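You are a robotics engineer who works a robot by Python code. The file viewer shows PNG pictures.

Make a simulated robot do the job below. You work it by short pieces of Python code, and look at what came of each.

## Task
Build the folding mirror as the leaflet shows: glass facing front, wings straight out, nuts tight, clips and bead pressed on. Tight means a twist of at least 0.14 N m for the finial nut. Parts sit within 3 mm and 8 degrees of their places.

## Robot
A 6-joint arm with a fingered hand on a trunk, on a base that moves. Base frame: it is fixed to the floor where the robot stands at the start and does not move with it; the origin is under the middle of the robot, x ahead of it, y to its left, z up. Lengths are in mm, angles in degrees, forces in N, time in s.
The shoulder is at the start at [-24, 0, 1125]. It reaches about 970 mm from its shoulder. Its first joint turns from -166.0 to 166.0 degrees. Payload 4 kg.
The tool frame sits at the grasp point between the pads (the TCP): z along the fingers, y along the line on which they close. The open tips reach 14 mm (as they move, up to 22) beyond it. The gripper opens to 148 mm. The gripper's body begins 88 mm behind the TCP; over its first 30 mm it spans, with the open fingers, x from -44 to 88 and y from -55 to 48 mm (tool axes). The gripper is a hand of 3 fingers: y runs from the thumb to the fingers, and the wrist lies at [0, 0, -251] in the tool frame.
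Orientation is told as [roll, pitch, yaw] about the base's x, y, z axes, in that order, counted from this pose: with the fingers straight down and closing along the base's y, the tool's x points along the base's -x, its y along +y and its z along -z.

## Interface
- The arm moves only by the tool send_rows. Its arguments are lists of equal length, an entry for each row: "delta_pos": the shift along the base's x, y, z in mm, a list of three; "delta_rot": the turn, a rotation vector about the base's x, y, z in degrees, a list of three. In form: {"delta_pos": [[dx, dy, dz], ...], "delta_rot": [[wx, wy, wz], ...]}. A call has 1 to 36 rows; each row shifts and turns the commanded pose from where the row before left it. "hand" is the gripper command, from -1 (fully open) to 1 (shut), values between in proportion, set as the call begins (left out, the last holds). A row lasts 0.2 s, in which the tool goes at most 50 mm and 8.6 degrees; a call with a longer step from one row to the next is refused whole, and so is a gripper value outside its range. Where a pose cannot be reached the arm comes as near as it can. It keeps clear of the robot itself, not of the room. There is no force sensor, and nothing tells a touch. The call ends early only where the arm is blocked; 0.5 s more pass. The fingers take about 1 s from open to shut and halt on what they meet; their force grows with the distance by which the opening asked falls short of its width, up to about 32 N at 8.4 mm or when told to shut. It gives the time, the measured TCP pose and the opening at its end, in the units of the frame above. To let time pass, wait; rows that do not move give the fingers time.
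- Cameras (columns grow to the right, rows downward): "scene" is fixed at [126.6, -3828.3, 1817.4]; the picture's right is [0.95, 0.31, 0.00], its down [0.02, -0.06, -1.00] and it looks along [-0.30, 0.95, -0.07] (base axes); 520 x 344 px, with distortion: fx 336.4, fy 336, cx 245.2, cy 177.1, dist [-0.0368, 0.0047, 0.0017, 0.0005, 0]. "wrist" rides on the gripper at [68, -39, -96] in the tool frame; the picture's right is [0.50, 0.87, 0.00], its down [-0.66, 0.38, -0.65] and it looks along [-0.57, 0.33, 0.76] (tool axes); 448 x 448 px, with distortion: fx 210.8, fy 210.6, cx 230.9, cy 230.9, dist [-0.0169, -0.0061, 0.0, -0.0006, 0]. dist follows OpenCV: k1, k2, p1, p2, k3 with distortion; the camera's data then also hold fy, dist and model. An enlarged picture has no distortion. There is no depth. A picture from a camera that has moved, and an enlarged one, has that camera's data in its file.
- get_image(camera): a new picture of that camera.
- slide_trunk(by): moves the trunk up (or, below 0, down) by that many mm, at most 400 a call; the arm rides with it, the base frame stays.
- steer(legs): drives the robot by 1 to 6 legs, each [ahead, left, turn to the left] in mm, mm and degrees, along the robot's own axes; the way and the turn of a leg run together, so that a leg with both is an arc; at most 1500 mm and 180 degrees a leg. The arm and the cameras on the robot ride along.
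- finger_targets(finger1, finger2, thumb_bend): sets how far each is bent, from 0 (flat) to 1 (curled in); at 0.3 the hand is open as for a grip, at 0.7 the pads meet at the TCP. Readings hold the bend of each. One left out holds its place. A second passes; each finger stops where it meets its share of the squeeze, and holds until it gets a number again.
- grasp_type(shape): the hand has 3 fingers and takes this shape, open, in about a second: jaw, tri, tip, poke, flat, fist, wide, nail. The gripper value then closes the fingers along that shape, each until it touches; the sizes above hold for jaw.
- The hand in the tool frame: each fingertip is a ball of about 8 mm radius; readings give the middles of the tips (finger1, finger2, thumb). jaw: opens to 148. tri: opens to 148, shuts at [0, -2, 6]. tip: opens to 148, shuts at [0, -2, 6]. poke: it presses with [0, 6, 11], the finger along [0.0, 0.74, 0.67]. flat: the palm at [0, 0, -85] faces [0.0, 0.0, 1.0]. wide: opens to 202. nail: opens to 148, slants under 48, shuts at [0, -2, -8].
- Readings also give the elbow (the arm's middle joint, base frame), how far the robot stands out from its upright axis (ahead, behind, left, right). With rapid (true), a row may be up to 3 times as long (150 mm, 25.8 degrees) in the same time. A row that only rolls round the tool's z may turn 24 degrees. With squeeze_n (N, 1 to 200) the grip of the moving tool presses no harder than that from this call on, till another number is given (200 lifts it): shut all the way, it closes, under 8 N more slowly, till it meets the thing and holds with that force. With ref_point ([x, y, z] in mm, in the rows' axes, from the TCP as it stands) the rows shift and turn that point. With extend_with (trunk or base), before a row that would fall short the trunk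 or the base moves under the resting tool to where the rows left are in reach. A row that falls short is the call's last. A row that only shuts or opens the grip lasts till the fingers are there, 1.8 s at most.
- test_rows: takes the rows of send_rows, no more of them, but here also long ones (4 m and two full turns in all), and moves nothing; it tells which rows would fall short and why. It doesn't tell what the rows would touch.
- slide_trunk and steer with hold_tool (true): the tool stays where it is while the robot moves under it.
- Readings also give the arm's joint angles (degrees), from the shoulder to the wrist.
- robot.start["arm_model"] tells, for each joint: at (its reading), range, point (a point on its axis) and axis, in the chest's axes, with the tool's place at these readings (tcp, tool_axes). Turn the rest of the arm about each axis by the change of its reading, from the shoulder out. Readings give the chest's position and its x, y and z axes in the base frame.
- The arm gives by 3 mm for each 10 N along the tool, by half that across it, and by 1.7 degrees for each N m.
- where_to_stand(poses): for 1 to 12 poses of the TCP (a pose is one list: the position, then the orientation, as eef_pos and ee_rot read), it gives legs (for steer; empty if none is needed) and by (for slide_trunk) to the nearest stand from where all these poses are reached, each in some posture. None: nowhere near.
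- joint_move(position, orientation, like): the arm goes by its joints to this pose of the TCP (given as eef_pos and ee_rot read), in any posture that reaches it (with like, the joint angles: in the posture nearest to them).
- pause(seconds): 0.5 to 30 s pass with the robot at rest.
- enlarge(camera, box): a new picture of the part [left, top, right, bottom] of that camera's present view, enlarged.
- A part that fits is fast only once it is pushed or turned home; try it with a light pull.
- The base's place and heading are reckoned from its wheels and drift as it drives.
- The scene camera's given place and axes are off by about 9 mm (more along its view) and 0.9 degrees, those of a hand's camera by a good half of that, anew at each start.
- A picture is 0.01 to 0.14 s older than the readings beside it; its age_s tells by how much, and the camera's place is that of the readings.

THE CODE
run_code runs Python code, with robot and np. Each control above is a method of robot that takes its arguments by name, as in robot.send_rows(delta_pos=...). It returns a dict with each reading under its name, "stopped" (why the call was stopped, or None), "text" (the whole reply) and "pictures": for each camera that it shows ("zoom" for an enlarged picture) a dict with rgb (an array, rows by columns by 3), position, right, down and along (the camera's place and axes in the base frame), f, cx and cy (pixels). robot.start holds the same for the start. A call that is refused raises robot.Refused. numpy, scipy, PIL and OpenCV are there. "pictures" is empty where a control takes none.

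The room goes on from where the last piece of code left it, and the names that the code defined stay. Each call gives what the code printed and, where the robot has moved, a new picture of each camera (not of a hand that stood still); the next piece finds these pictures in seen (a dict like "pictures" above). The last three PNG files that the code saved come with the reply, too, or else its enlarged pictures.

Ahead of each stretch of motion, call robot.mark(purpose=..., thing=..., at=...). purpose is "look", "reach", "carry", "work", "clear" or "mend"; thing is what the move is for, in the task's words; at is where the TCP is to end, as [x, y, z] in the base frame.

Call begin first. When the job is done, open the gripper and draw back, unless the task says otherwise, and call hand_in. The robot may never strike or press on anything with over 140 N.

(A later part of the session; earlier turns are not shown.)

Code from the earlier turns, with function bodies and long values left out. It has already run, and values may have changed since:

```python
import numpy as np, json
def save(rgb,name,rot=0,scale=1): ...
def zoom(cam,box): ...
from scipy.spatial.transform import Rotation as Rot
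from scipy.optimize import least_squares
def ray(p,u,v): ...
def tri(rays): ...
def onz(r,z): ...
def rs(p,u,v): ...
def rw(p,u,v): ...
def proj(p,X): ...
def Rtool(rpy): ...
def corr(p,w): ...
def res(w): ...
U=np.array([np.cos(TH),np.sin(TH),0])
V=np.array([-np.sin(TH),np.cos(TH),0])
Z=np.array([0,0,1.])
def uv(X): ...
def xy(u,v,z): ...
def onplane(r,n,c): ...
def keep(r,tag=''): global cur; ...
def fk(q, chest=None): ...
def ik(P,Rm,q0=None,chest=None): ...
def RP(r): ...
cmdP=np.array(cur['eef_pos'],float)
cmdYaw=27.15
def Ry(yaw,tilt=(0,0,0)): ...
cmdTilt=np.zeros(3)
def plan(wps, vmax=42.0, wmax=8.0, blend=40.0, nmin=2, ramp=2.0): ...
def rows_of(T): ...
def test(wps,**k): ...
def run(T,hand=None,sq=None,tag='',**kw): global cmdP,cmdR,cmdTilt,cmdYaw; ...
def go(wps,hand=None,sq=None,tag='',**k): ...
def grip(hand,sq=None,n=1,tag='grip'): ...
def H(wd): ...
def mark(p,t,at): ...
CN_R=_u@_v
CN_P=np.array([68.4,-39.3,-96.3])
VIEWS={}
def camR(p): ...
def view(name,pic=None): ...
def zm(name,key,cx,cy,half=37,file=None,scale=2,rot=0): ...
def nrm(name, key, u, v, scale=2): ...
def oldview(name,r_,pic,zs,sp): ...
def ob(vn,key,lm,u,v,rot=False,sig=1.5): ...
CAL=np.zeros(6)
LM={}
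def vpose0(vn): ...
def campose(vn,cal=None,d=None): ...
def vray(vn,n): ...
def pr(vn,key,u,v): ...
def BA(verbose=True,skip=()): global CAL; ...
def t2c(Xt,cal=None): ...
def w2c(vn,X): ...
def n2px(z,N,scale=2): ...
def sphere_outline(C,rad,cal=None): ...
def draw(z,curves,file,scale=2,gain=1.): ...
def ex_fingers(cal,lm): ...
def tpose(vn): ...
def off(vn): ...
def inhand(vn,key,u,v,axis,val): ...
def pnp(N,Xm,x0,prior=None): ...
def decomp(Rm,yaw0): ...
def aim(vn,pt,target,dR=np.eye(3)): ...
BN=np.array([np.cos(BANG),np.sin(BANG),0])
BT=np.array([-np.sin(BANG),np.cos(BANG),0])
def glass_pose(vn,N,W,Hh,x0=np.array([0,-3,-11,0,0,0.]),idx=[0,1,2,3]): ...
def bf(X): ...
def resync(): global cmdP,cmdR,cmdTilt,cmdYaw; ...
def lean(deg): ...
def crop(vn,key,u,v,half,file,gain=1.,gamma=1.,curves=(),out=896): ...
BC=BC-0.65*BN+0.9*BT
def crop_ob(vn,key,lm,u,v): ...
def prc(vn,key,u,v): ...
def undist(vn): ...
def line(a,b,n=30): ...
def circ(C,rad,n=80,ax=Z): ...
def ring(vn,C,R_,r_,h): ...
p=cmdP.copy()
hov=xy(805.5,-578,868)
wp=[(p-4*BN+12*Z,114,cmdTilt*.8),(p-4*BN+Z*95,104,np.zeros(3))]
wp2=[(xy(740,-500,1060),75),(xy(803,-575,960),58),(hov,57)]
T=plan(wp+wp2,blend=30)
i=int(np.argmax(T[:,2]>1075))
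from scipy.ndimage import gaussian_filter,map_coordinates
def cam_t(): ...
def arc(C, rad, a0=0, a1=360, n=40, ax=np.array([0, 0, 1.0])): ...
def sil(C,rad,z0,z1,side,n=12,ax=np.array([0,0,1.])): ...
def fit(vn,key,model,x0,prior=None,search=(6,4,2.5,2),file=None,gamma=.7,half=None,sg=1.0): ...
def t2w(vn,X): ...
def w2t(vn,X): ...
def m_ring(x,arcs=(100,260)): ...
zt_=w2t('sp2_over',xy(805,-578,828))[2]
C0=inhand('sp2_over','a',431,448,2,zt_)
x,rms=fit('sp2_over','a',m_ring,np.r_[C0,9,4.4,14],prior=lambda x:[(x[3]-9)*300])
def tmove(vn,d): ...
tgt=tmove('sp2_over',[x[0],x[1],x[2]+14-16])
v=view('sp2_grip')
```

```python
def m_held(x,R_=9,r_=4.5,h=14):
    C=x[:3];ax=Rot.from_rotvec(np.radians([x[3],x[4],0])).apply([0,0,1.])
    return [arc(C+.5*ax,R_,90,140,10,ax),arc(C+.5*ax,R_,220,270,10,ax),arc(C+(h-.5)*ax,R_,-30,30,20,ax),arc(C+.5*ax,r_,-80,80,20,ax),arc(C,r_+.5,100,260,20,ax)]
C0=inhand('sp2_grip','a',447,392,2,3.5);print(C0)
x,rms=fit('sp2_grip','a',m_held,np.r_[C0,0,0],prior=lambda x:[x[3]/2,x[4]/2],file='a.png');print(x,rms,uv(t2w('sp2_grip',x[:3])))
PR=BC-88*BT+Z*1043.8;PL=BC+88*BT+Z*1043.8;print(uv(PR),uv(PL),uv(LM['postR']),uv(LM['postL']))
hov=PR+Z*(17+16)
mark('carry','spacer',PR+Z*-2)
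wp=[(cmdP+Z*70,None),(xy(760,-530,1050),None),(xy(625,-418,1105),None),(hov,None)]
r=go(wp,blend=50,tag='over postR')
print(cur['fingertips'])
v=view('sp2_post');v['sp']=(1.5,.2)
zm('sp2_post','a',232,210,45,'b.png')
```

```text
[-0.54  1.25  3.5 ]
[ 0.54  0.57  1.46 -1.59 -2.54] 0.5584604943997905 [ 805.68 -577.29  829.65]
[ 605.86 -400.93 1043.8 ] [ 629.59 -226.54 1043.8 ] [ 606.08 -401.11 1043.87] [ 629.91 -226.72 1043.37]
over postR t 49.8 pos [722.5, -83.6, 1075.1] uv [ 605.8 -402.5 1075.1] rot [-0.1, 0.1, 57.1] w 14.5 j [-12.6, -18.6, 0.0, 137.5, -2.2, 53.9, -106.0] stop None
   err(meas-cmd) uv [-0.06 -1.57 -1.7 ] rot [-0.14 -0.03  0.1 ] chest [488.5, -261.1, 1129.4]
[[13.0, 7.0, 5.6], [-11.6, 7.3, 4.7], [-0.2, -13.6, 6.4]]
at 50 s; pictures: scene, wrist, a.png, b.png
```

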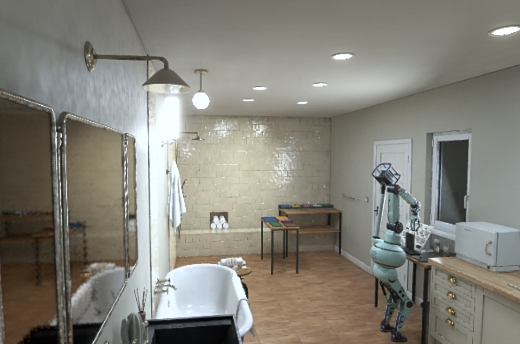

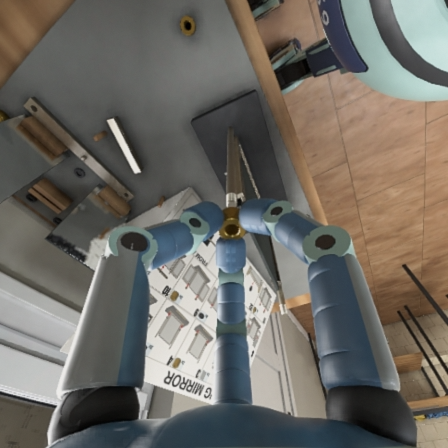

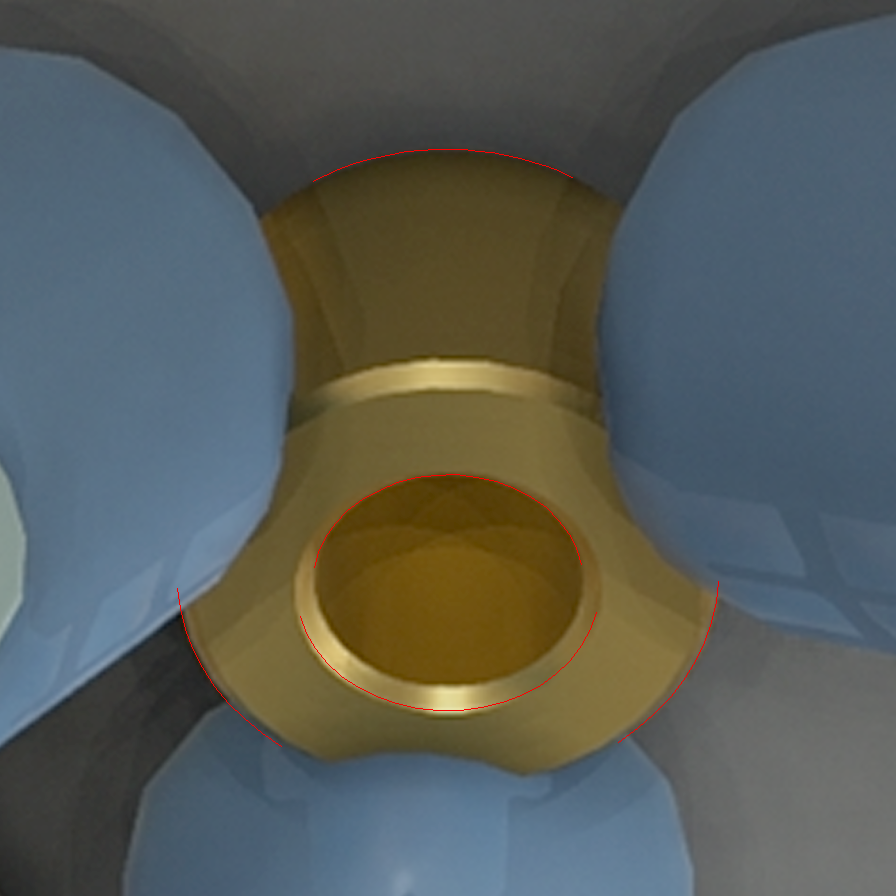

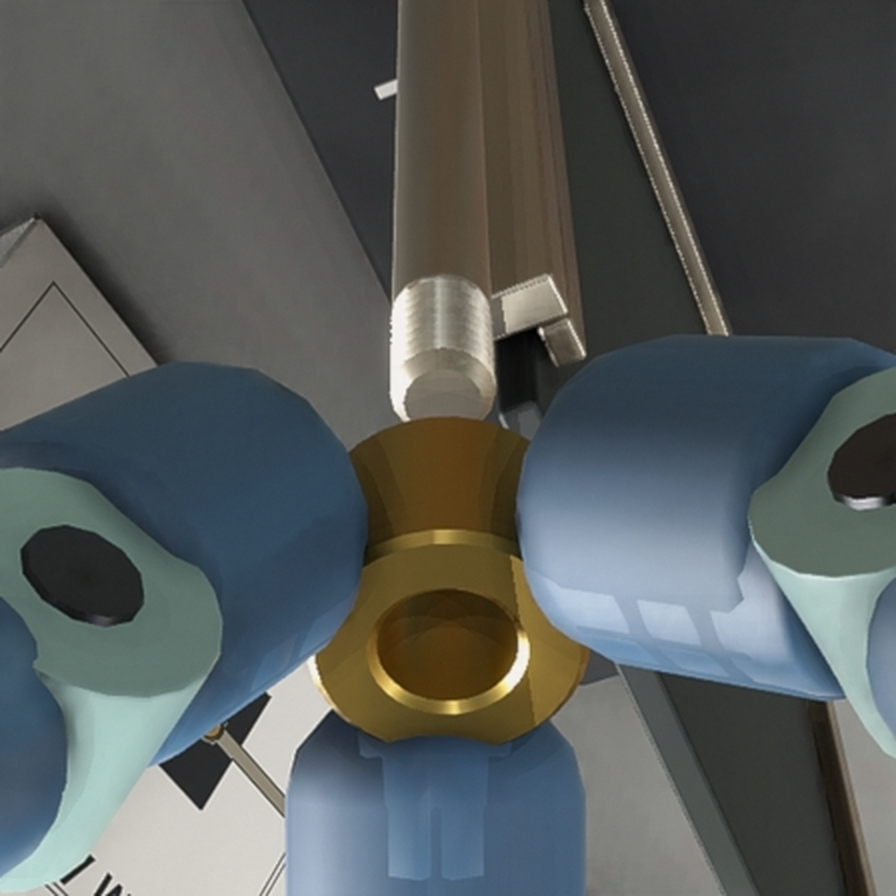

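```python
vn='sp2_post'
xs,rms=fit(vn,'a',m_held,[0,.6,2.4,0,0],prior=lambda x:[x[3]/1,x[4]/1],file='a.png');print('spacer',xs,rms)
pt=w2t(vn,PR);axp=tpose(vn)[0].T@(-Z);print('post by world',pt,axp)
def m_post(x,ax=None):
    ax=axp if ax is None else ax
    C=x[:3];Rs,Rf,Lt=x[3:6]
    return [sil(C,Rs,Lt+1.5,Lt+30,1,14,ax),sil(C,Rs,Lt+1.5,Lt+30,-1,14,ax),arc(C,Rf,-100,100,24,ax),arc(C+Lt*ax,Rs,-70,70,16,ax)]
C0=inhand(vn,'a',443,397,2,pt[2]);print(C0)
xp,rms=fit(vn,'a',m_post,np.r_[C0,4,2.8,12],prior=lambda x:[(x[2]-pt[2])*30],file='b.png',search=(5,3,2,2));print('post',xp,rms)
```

```text
spacer [-3.68  2.98  7.38  0.1   1.04] 0.6064200299068707
post by world [-0.08  1.49 32.73] [-0.  0.  1.]
[-1.2   1.56 32.73]
post [-1.59  1.73 32.73  4.04  2.91 11.83] 0.23029636352583557
at 50 s; pictures: a.png, b.png
```

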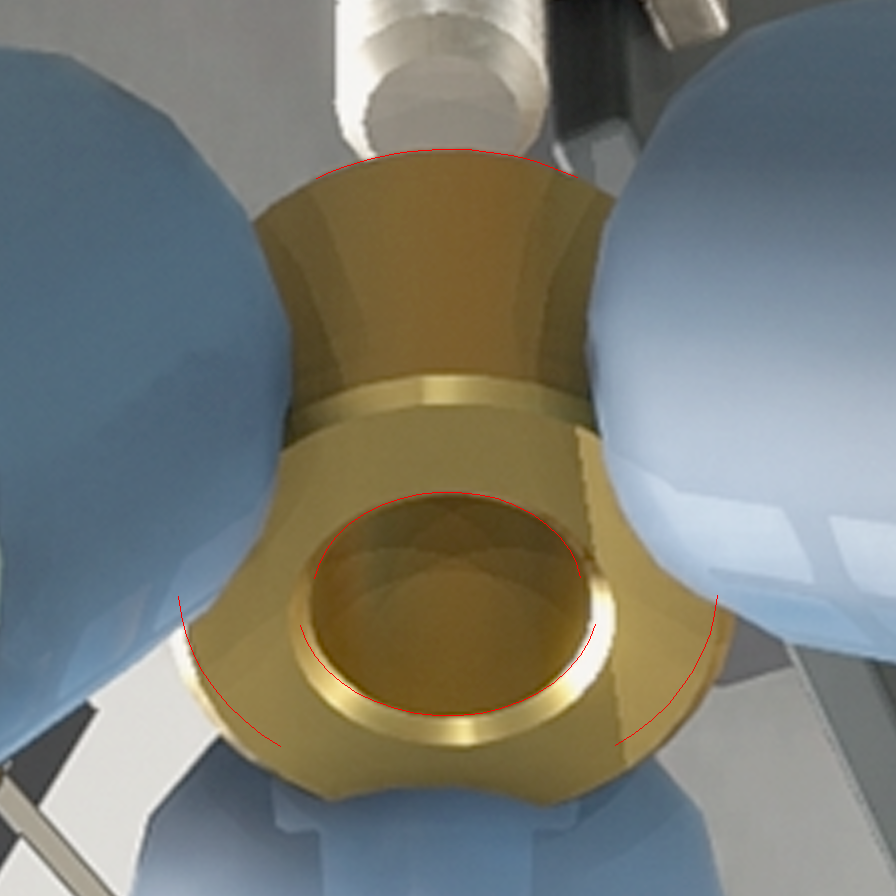

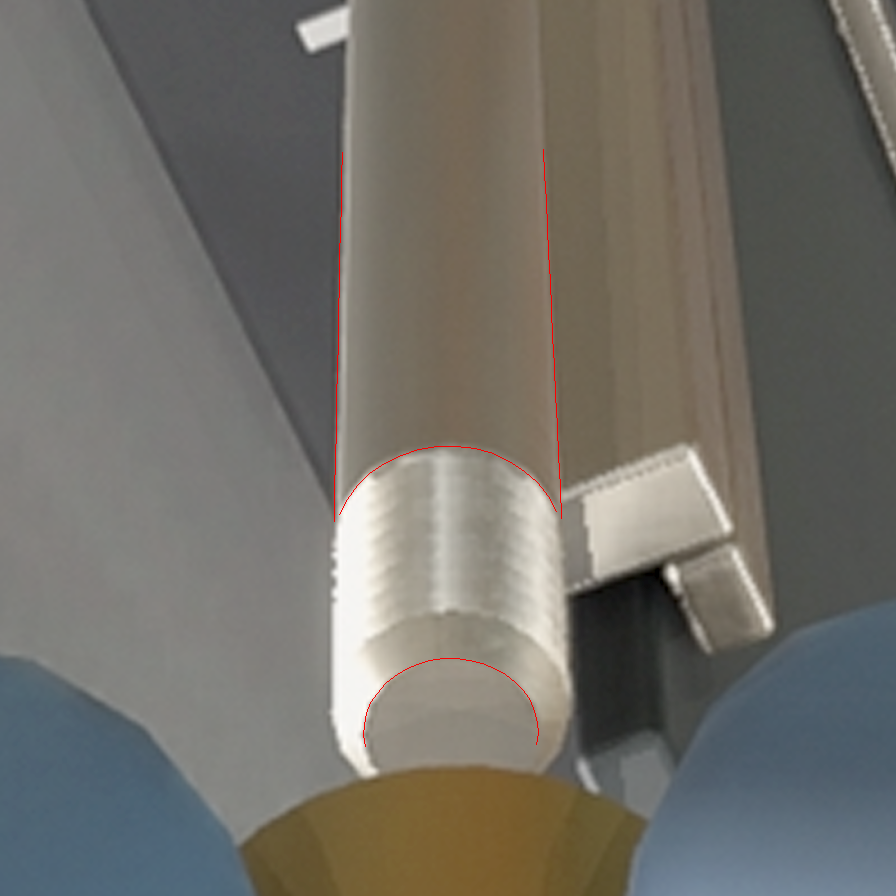

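```python
def m_held(x,R_=9,r_=4.5,h=14):
    C=x[:3];ax=Rot.from_rotvec(np.radians([x[3],x[4],0])).apply([0,0,1.])
    return [arc(C+.5*ax,R_,98,135,12,ax),arc(C+.5*ax,R_,225,262,12,ax),arc(C+(h-.5)*ax,R_,-30,30,20,ax),arc(C+.5*ax,r_,0,360,40,ax)]
C0=inhand(vn,'a',447,644,2,2.5)
xs,rms=fit(vn,'a',m_held,np.r_[C0-[0,0,.5],0,0],prior=lambda x:[x[3]/2,x[4]/2],file='a.png',search=(3,2,1.5));print('spacer',xs,rms)
C0=inhand('sp2_grip','a',447,390,2,2.5)
print(fit('sp2_grip','a',m_held,np.r_[C0-[0,0,.5],0,0],prior=lambda x:[x[3]/2,x[4]/2],search=(3,2,1.5)))
zm(vn,'b',228,125,45,'b.png')
```

```text
spacer [ 0.04  0.84  1.72 -1.59 -2.  ] 0.2970229538593206
(array([ 0.01,  0.9 ,  2.31, -1.4 , -2.12]), np.float64(0.23863364791344543))
at 50 s; pictures: a.png, b.png
```

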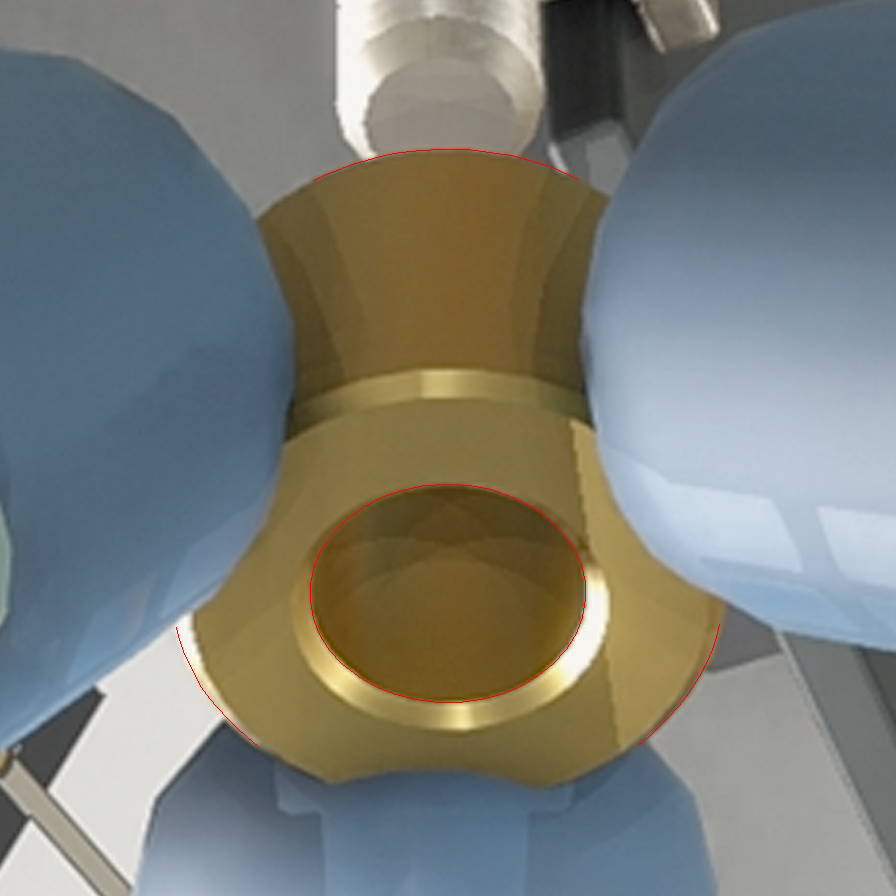

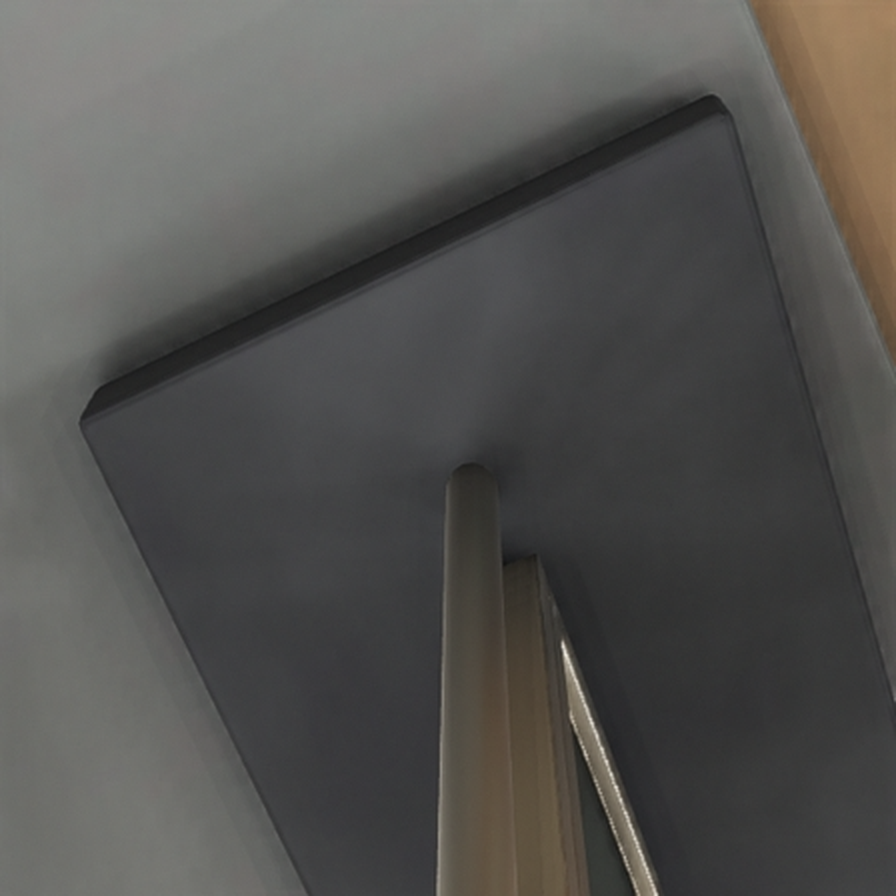

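```python
ft=w2t(vn,PR*[1,1,0]+Z*835.5);F=inhand(vn,'b',472,487,2,ft[2]);print('foot -> at top level',F-axp*(ft[2]-pt[2]))
d=np.array([-0.95,0.5,0])
p1=tmove(vn,d+[0,0,12]);p2=tmove(vn,d+[0,0,17+8])
T=np.array([np.r_[q,cmdYaw,cmdTilt] for q in(cmdP,tmove(vn,d+[0,0,5]),p1,p1-3.5*Z,p1-7*Z,p1-10*Z,p2)])
r=run(T,tag='spacer on post')
print(cur['fingertips'])
v=view('sp2_on');v['sp']=(1.5,.2)
zm('sp2_on','a',232,215,45,'a.png')
```

```text
foot -> at top level [-1.17  1.75 32.73]
spacer on post t 51.5 pos [721.5, -82.3, 1050.7] uv [ 605.5  -400.88 1050.7 ] rot [0.0, 0.1, 57.1] w 14.5 j [-12.8, -15.9, 0.0, 140.0, -2.3, 48.7, -105.6] stop None
   err(meas-cmd) uv [-0.88 -0.78 -1.1 ] rot [-0.08  0.05  0.1 ] chest [488.5, -261.1, 1129.4]
[[13.0, 7.0, 5.6], [-11.6, 7.3, 4.7], [-0.2, -13.6, 6.4]]
at 52 s; pictures: scene, wrist, a.png
```

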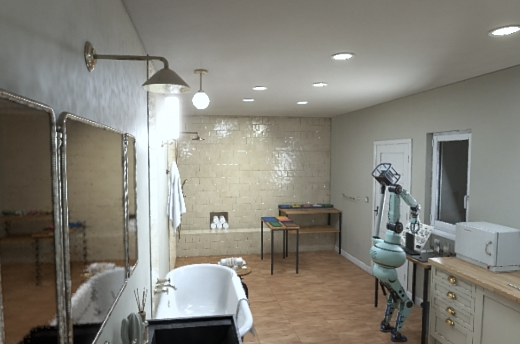

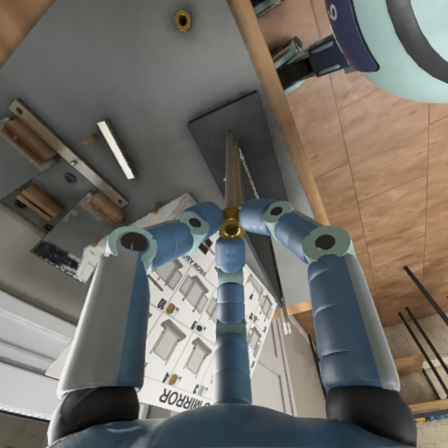

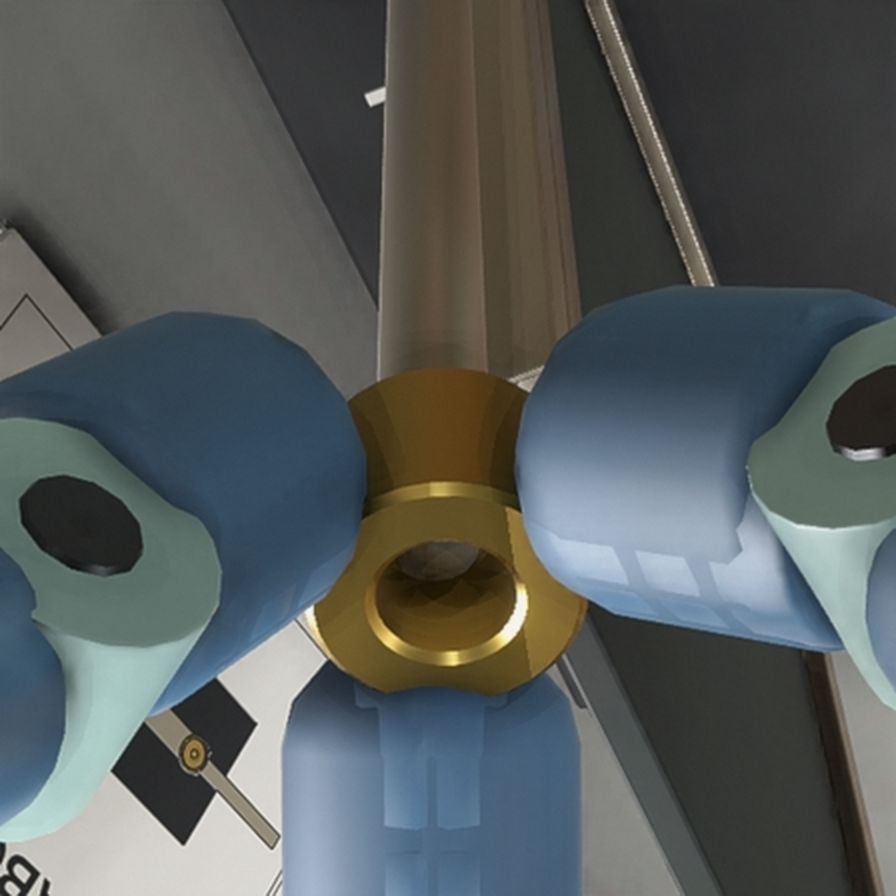

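```python
def box(c,h,Rb=None):
    Rb=np.array([U,V,Z]).T if Rb is None else Rb;return (np.array(c,float),np.array(h,float),Rb)
def boxuv(u0,u1,v0,v1,z0,z1): return box(xy((u0+u1)/2,(v0+v1)/2,(z0+z1)/2),[(u1-u0)/2,(v1-v0)/2,(z1-z0)/2])
def boxb(n0,n1,t0,t1,z0,z1): return box(BC+BN*(n0+n1)/2+BT*(t0+t1)/2+Z*(z0+z1)/2,[(n1-n0)/2,(t1-t0)/2,(z1-z0)/2],np.array([BN,BT,Z]).T)
ls=np.array([.5*U+.866*Z,V,np.cross(.5*U+.866*Z,V)]).T
OB={'sill':boxuv(1028,1120,-600,400,967,996),'wall':boxuv(1073,1200,-1500,800,0,2400),'leaflet':box(xy(803,-136,947),[150,211,3],ls),
 'strutR':boxuv(790,895,-292,-280,814,900),'strutL':boxuv(790,895,5,20,814,900),'counter':boxuv(515,1073,-1500,-718,0,880),'appl':boxuv(730,1073,-1300,-735,880,1200),
 'gA':boxuv(873,880,-441,-362,814,968),'gB':boxuv(873,880,-580,-501,814,968),'rackA':boxuv(860,893,-432,-372,814,838),'rackB':boxuv(860,893,-570,-510,814,838),'rackC':boxuv(950,982,-502,-442,814,838),
 'frame':boxb(-6,6,-76,76,835,1009),'glass':boxb(-2,2,-70,70,835,1020.5),'postR':boxb(-4,4,-92,-84,835,1044),'postL':boxb(-4,4,84,92,835,1044),'base':boxb(-51,51,-120,120,814,835.5),
 'wing1':boxuv(552,580,-175,-65,814,967),'wing2':boxuv(968,1006,-190,-80,814,967),'dowel1':boxuv(783,793,-363,-352,814,846),'dowel2':boxuv(783,794,-501,-490,814,846),'bar':boxuv(832,855,-584,-388,814,826),'fin1':boxuv(898,923,-609,-584,814,842),'fin2':boxuv(987,1012,-606,-581,814,842)}
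def hand_spheres(wd):
    r=wd/2+8;k1=np.interp(r,[8,28,82],[45,52,63]);k2=np.interp(r,[8,28,82],[26,43,77]);S=[]
    for a in(30,150,270):
        e=np.array([np.cos(np.radians(a)),np.sin(np.radians(a)),0]);pl=[(35,-88,12),(k1,-43,13),(k2,-11,12),(r+2,5,9.5)]
        for p,q in zip(pl[:-1],pl[1:]):
            for t in np.linspace(0,1,5): m=np.array(p)*(1-t)+np.array(q)*t;S.append(np.r_[e*m[0]+[0,0,m[1]],m[2]])
    S+=[[0,0,-110,46],[0,0,-135,33],[0,0,-155,30],[0,0,-185,40],[0,0,-205,40],[77,-44,-105,20],[55,-32,-110,12],[60,-35,-125,10]]
    return np.array(S)
def bdist(pts,rad,b):
    q=np.abs((pts-b[0])@b[2])-b[1];return np.linalg.norm(np.maximum(q,0),axis=1)+np.minimum(q.max(1),0)-rad
def clear(T,wd,skip=(),extra=None,show=25,chest=None,q0=None):
    S=hand_spheres(wd);S=S if extra is None else np.vstack([S,extra]);best={};q=q0
    TT=np.vstack([T[:1]]+[np.linspace(a,b,3)[1:] for a,b in zip(T[:-1],T[1:])]) if len(T)>1 else T
    qs=[]
    for i,s in enumerate(TT):
        Rm=Ry(s[3],s[4:]);pts=s[:3]+S[:,:3]@Rm.T;rad=S[:,3]
        q,e=ik(s[:3],Rm,q,chest);qs.append(q);J=fk(q,chest)[2];fa=np.linspace(J[4],J[5],10);a6=np.cross(J[5]-J[4],Rm[:,2]);a6/=np.linalg.norm(a6)
        arm=np.vstack([fa,J[5]+25*a6,J[5]-25*a6]);pts=np.vstack([pts,arm]);rad=np.r_[rad,[45]*8,40,40,40,40]
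        for k,b in OB.items():
            if k in skip: continue
            d=bdist(pts,rad,b);j=d.argmin()
            if k not in best or d[j]<best[k][0]: best[k]=(round(float(d[j]),1),i/2,'arm' if j>=len(S) else 'finger' if j<45 else 'body' if j<50 else 'cam' if j<53 else 'held')
    qs=np.array(qs);print('clearance',{k:v for k,v in sorted(best.items(),key=lambda kv:kv[1][0]) if v[0]<show},'rows',len(T)-1,'| q min',qs.min(0).round(),'max',qs.max(0).round())
r=go([(cmdP-9*Z,None)],vmax=6,ramp=1,tag='down')
mark('clear','spacer',cmdP+Z*50)
r=grip(H(26))
hov=xy(976.5,-362.5,868)
wp=[(cmdP+Z*50,None),(xy(790,-455,1090),None),(xy(935,-440,1060),None),(xy(972,-375,1000),None),(hov,None)]
T=plan(wp,blend=50);clear(T,32)
```

```text
down t 52.5 pos [723.2, -82.5, 1041.1] uv [ 606.92 -401.83 1041.1 ] rot [0.0, 0.1, 57.1] w 14.5 j [-12.6, -14.8, 0.0, 140.8, -2.4, 46.9, -105.8] stop None
   err(meas-cmd) uv [ 0.54 -1.73 -1.7 ] rot [-0.08  0.05  0.1 ] chest [488.5, -261.0, 1129.4]
grip t 53.8 pos [723.1, -82.6, 1041.3] uv [ 606.79 -401.88 1041.3 ] rot [0.0, 0.1, 57.1] w 25.1 j [-12.6, -14.9, 0.0, 140.8, -2.4, 46.9, -105.8] stop None
   err(meas-cmd) uv [ 0.41 -1.77 -1.5 ] rot [-0.08  0.05  0.1 ] chest [488.5, -261.1, 1129.4]
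clearance {'sill': (5.5, 17.0, 'body'), 'glass': (9.7, 0.0, 'finger'), 'postR': (10.4, 0.0, 'finger'), 'frame': (19.6, 0.0, 'finger')} rows 17 | q min [ -13.  -18.    0.   69.   -2.   47. -120.] max [  -0.   50.    0.  141.   -0.   67. -106.]
at 54 s; pictures: scene, wrist
```

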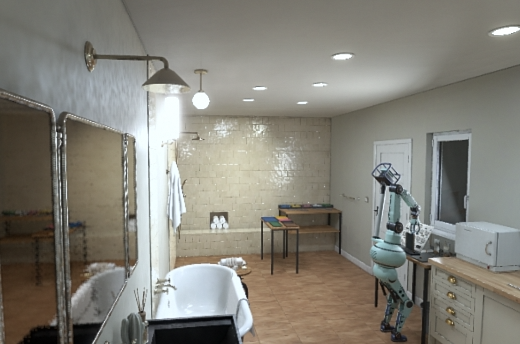

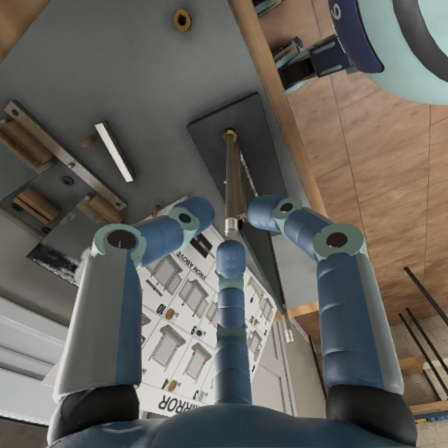

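```python
hov=xy(967,-364,866)
wp=[(cmdP+Z*50,None),(xy(790,-455,1090),None),(xy(925,-440,1060),None),(xy(962,-380,1000),None),(hov,None)]
T=plan(wp,blend=50);clear(T,32)
mark('reach','spacer',xy(976,-363,830))
r=run(T,hand=H(32),tag='over sp3')
v=view('sp3_over');v['sp']=(1.5,.2)
zm('sp3_over','a',225,200,45,'a.png')
```

```text
clearance {'glass': (9.7, 0.0, 'finger'), 'postR': (10.4, 0.0, 'finger'), 'sill': (15.0, 16.0, 'body'), 'frame': (19.6, 0.0, 'finger'), 'gA': (21.2, 13.5, 'finger')} rows 16 | q min [ -13.  -18.    0.   72.   -2.   47. -120.] max [  -0.   49.    0.  141.   -0.   66. -106.]
over sp3 t 57.4 pos [1028.8, 113.8, 865.0] uv [ 968.33 -365.67  865.  ] rot [0.0, 0.2, 57.1] w 31.7 j [-8.0, 49.1, 0.0, 71.6, -1.5, 52.0, -111.0] stop None
   err(meas-cmd) uv [ 1.33 -1.67 -1.  ] rot [-0.17  0.11  0.1 ] chest [488.5, -261.0, 1129.4]
at 57 s; pictures: scene, wrist, a.png
```

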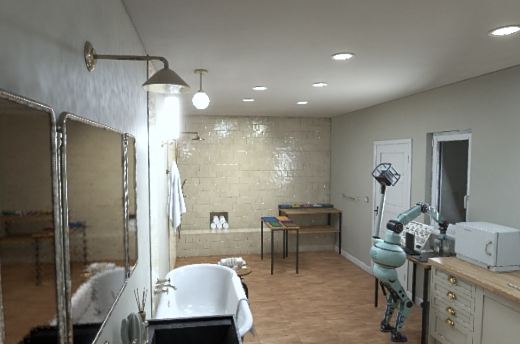

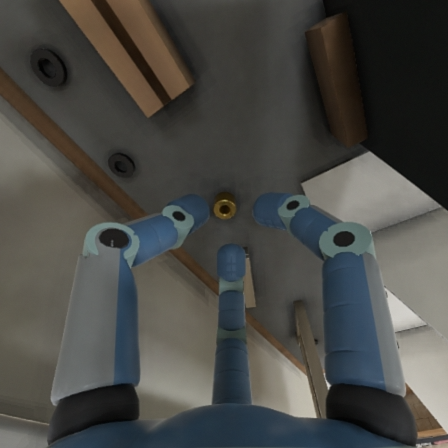

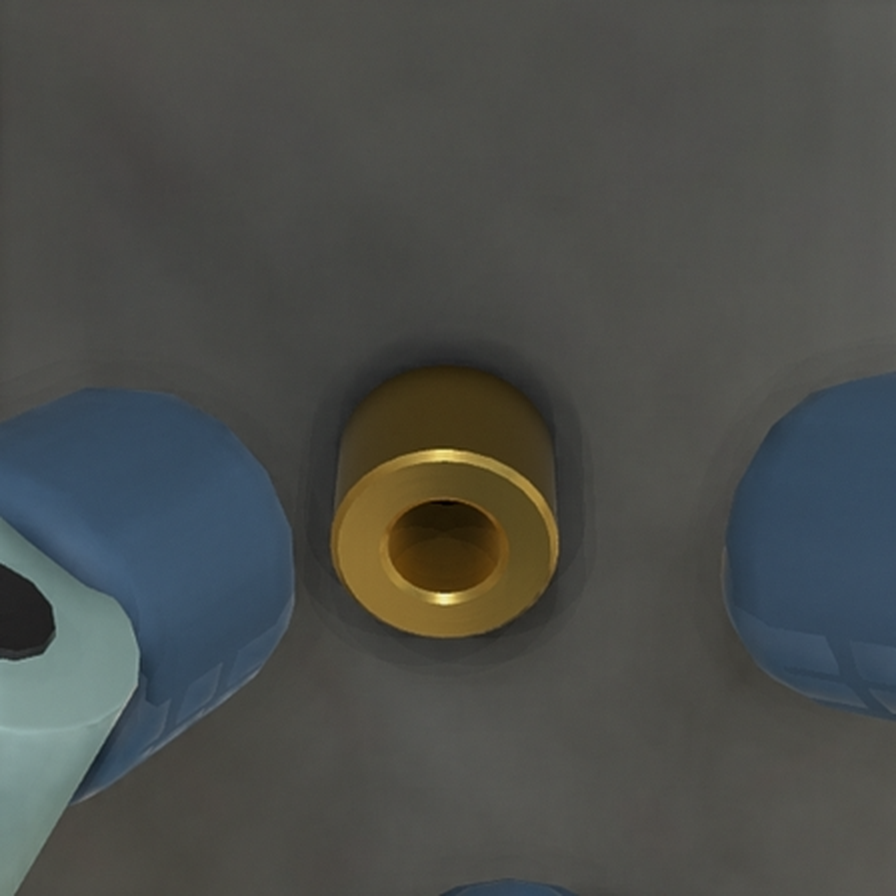

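```python
def find_ring(vn,key,u,v,ztop,R_=9,r_=4.5,h=13.7,file='a.png',scale=2):
    o,d=pr(vn,key,u,v);Cw=onz((o,d),ztop);C0=w2t(vn,Cw)
    x,rms=fit(vn,key,m_ring,np.r_[C0-[0,0,.3],R_,r_,h],prior=lambda x:[(x[2]-C0[2])*6,(x[3]-R_)*100],file=file,search=(5,3,2,1.5))
    print('ring',x,'rms',round(rms,2),'world',uv(t2w(vn,x[:3])));return x
vn='sp3_over'
x=find_ring(vn,'a',445,544,828)
zm(vn,'w2',122,165,37,'b.png');zm(vn,'w3',50,68,37,'c.png');zm(vn,'k',275,310,70)
tgt=tmove(vn,[x[0],x[1],x[2]+14-16])
T=plan([(tgt+Z*13,None),(tgt,None)],vmax=15,blend=8);clear(T,32)
r=run(T,tag='at sp3')
r=grip(1,sq=10)
print(cur['fingertips'])
```

```text
ring [-10.81   0.87  37.34   9.     4.43  13.59] rms 0.34 world [ 977.19 -358.84  827.99]
clearance {'sill': (8.6, 3.0, 'body'), 'gA': (22.4, 0.0, 'cam'), 'leaflet': (24.6, 5.0, 'arm')} rows 5 | q min [  -8.   49.    0.   68.   -1.   50. -111.] max [  -8.   54.    0.   72.   -1.   52. -110.]
at sp3 t 58.6 pos [1033.0, 122.5, 829.8] uv [ 976.02 -359.82  829.8 ] rot [0.0, 0.2, 57.1] w 31.7 j [-8.4, 54.0, 0.0, 68.0, -1.6, 50.8, -110.6] stop None
   err(meas-cmd) uv [ 0.21 -1.93 -0.82] rot [-0.17  0.11  0.1 ] chest [488.5, -261.0, 1129.4]
grip t 59.9 pos [1033.2, 122.5, 830.1] uv [ 976.2  -359.91  830.1 ] rot [0.0, 0.1, 57.1] w 13.0 j [-8.4, 54.0, 0.0, 68.0, -1.6, 50.7, -110.6] stop None
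   err(meas-cmd) uv [ 0.39 -2.02 -0.52] rot [-0.08  0.05  0.1 ] chest [488.6, -261.0, 1129.4]
[[12.0, 8.7, 5.7], [-12.3, 6.7, 6.2], [0.1, -14.5, 5.9]]
at 60 s; pictures: scene, wrist, a.png, b.png, c.png
```

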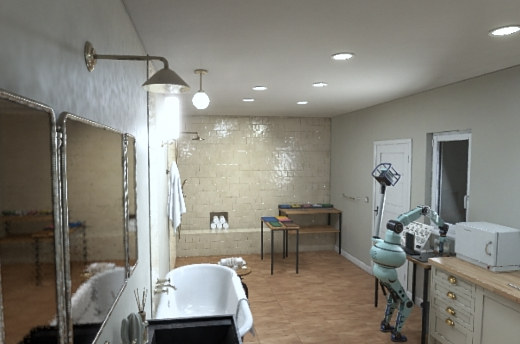

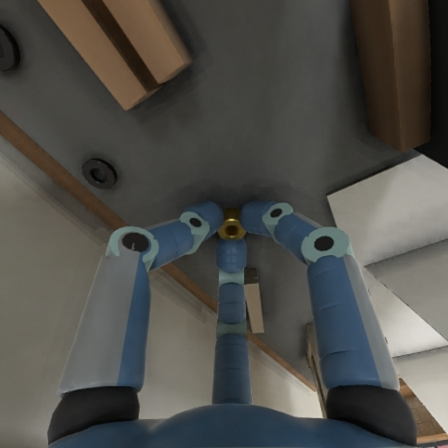

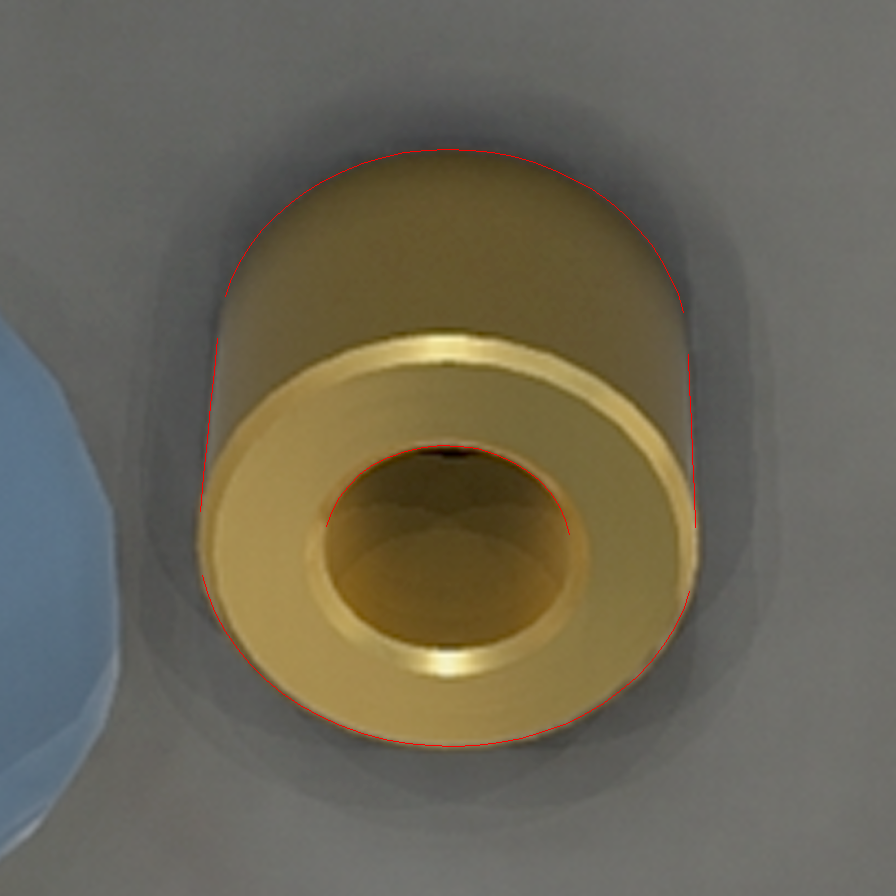

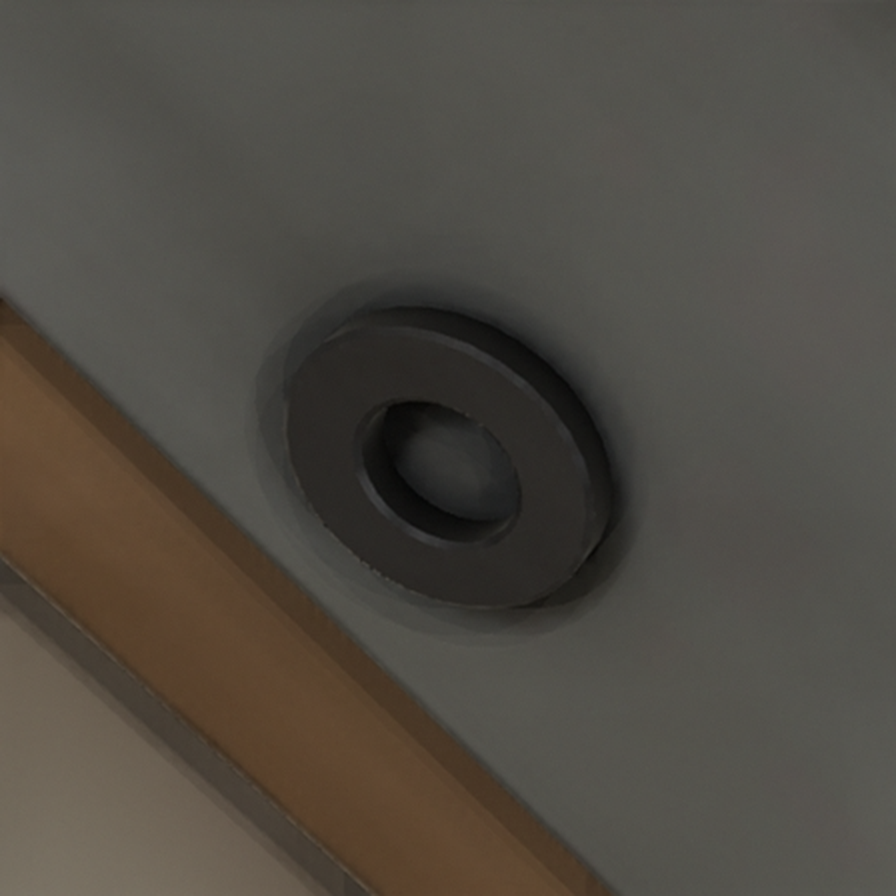

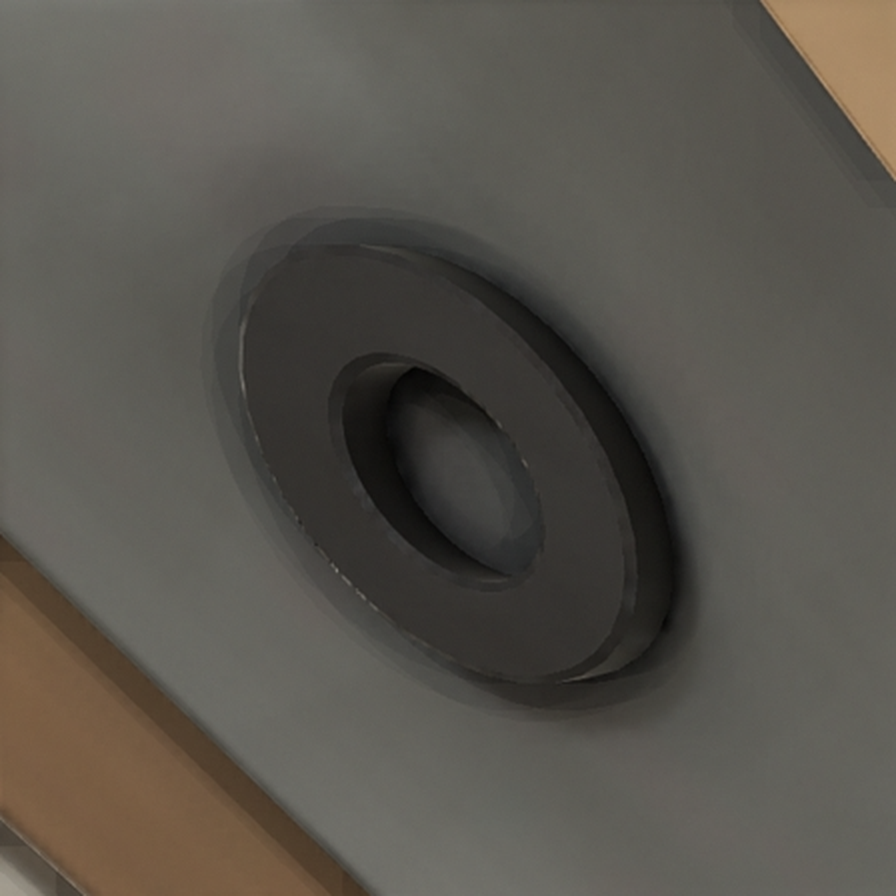

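```python
v=view('sp3_grip');v['sp']=(1.5,.2);zm('sp3_grip','k',285,320,70,'c.png');zm('sp3_grip','w2',100,173,37)
hov=PL+Z*(17+16)
wp=[(cmdP+Z*15,None),(xy(965,-364,875),None),(xy(962,-380,1000),None),(xy(915,-440,1075),None),(xy(790,-420,1110),None),(PL+Z*60+BN*25,None),(hov,None)]
T=plan(wp,blend=50);clear(T,14)
mark('carry','spacer',PL+Z*-2)
r=run(T,tag='over postL')
print(cur['fingertips'])
v=view('sp3_post');v['sp']=(1.5,.2)
zm('sp3_post','a',232,210,45,'a.png');zm('sp3_post','b',228,125,45,'b.png')
```

```text
clearance {'sill': (8.8, 1.0, 'body'), 'postL': (20.6, 18.0, 'finger'), 'gA': (23.8, 3.5, 'finger'), 'leaflet': (24.6, 0.0, 'arm')} rows 18 | q min [ -42.   -2.    0.   69.   -6.   50. -118.] max [ -2.  54.   0. 122.  -0.  66. -75.]
over postL t 64.0 pos [663.8, 82.9, 1075.2] uv [ 629.09 -227.49 1075.2 ] rot [-0.1, 0.1, 57.1] w 13.0 j [-41.5, -2.2, 0.0, 122.1, -6.2, 54.8, -75.0] stop None
   err(meas-cmd) uv [-0.51 -0.96 -1.6 ] rot [-0.14 -0.03  0.1 ] chest [488.6, -261.0, 1129.4]
[[12.7, 7.1, 6.0], [-11.9, 7.2, 4.9], [0.4, -15.8, 5.8]]
at 64 s; pictures: scene, wrist, c.png, a.png, b.png
```

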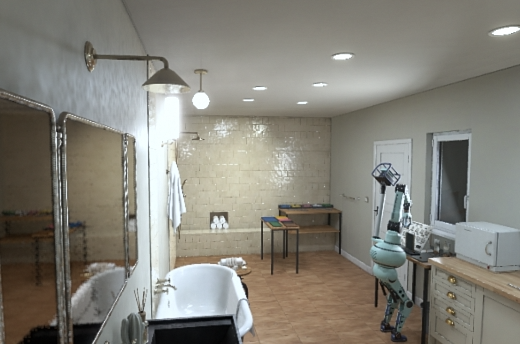

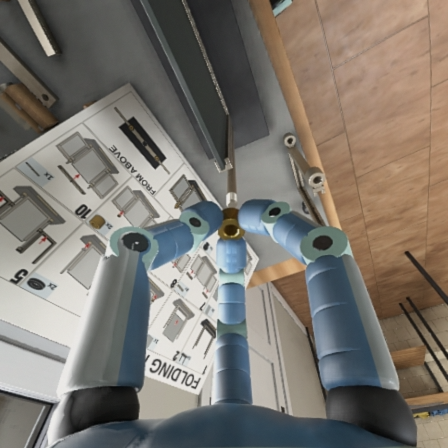

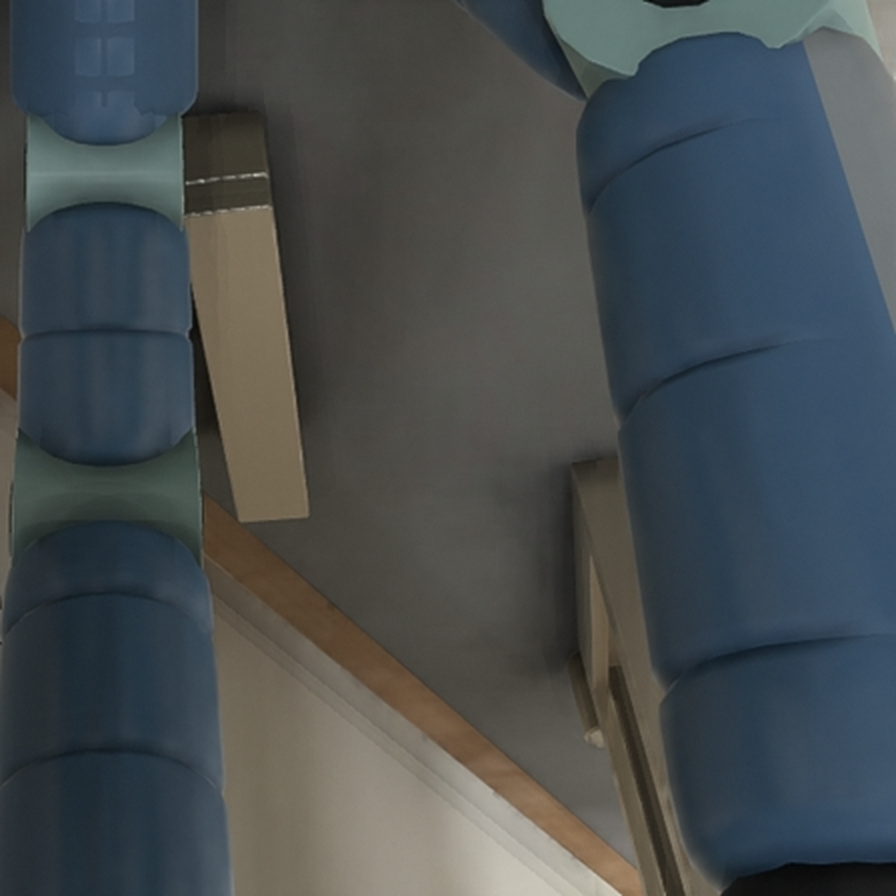

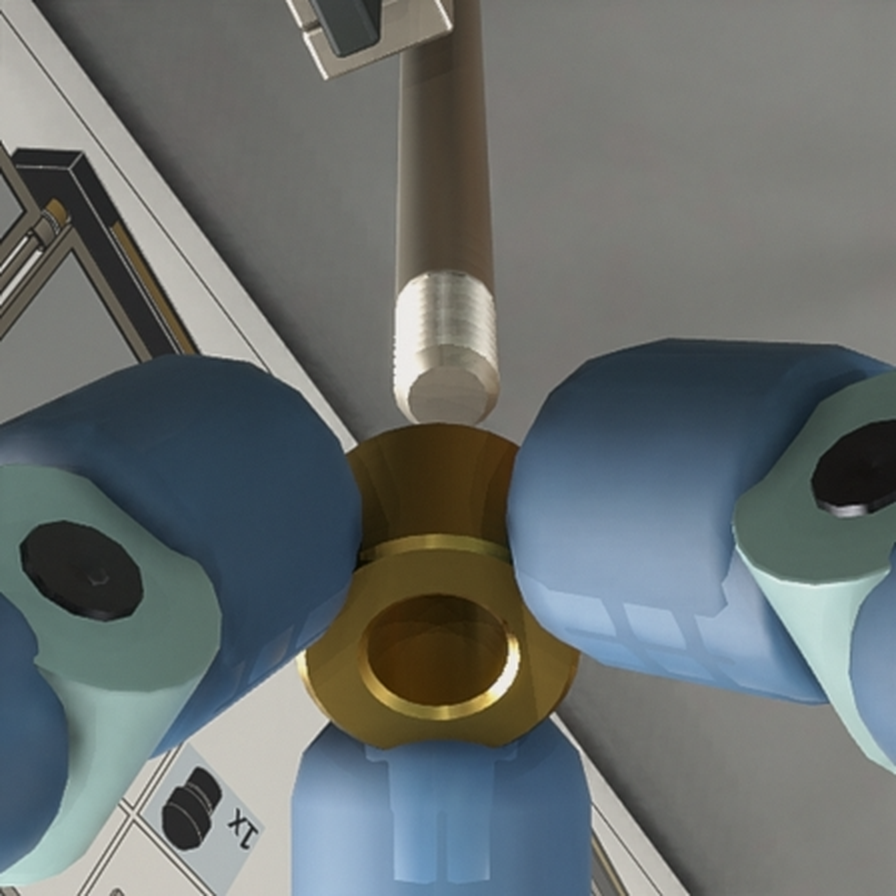

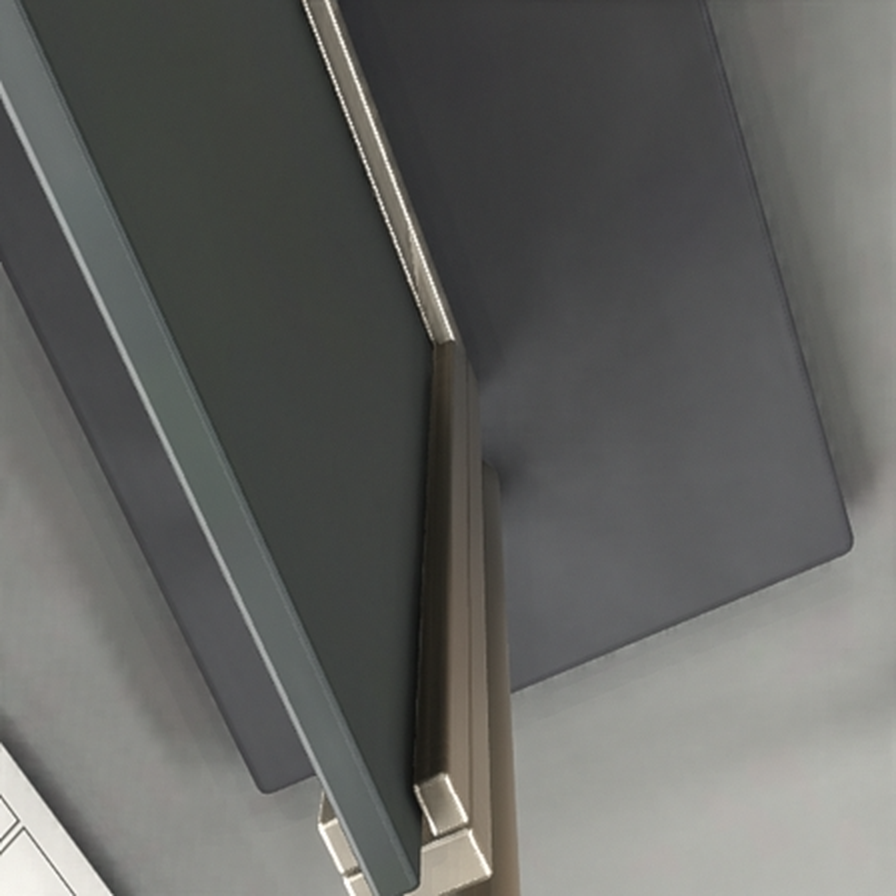

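```python
def find_post(vn,key,u,v,Pw,file='b.png',L=26):
    global axp
    pt=w2t(vn,Pw);axp=tpose(vn)[0].T@(-Z)
    C0=inhand(vn,key,u,v,2,pt[2])
    def m(x):
        C=x[:3];Rs,Rf,Lt=x[3:6];ax=axp
        return [sil(C,Rs,Lt+1.5,L,1,14,ax),sil(C,Rs,Lt+1.5,L,-1,14,ax),arc(C,Rf,-100,100,24,ax),arc(C+Lt*ax,Rs,-70,70,16,ax)]
    xp,rms=fit(vn,key,m,np.r_[C0,4.03,2.9,11.8],prior=lambda x:[(x[2]-pt[2])*30,(x[4]-2.9)*10,(x[5]-11.8)*5],file=file,search=(4,3,2,1.5))
    o=cam_t()[1];alt=o+(xp[:3]-o)*4.02/xp[3]
    print('post by world',pt,'by picture',xp,'rms',round(rms,2),'by size',alt);return xp[:3],pt,alt
def find_held(vn,key,u,v,z0=2.,file='a.png',h=13.7):
    C0=inhand(vn,key,u,v,2,z0+.5)
    xs,rms=fit(vn,key,lambda x:m_held(x,h=h),np.r_[C0-[0,0,.5],0,0],prior=lambda x:[x[3]/2,x[4]/2],file=file,search=(3,2,1.5))
    b=xs[:3]+h*Rot.from_rotvec(np.radians([xs[3],xs[4],0])).apply([0,0,1.]);print('held',xs,'rms',round(rms,2),'bottom',b);return b
vn='sp3_post'
b=find_held(vn,'a',439,650);pp=find_post(vn,'a',447,396,PL)
zm(vn,'w',305,170,45,'c.png')
```

```text
held [-0.39  0.36  1.39 -1.77 -1.71] rms 0.28 bottom [-0.8   0.79 15.08]
post by world [-0.72  0.53 31.56] by picture [-0.52  1.41 31.56  3.99  2.9  11.97] rms 0.28 by size [-1.16  1.79 32.68]
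at 64 s; pictures: a.png, b.png, c.png
```

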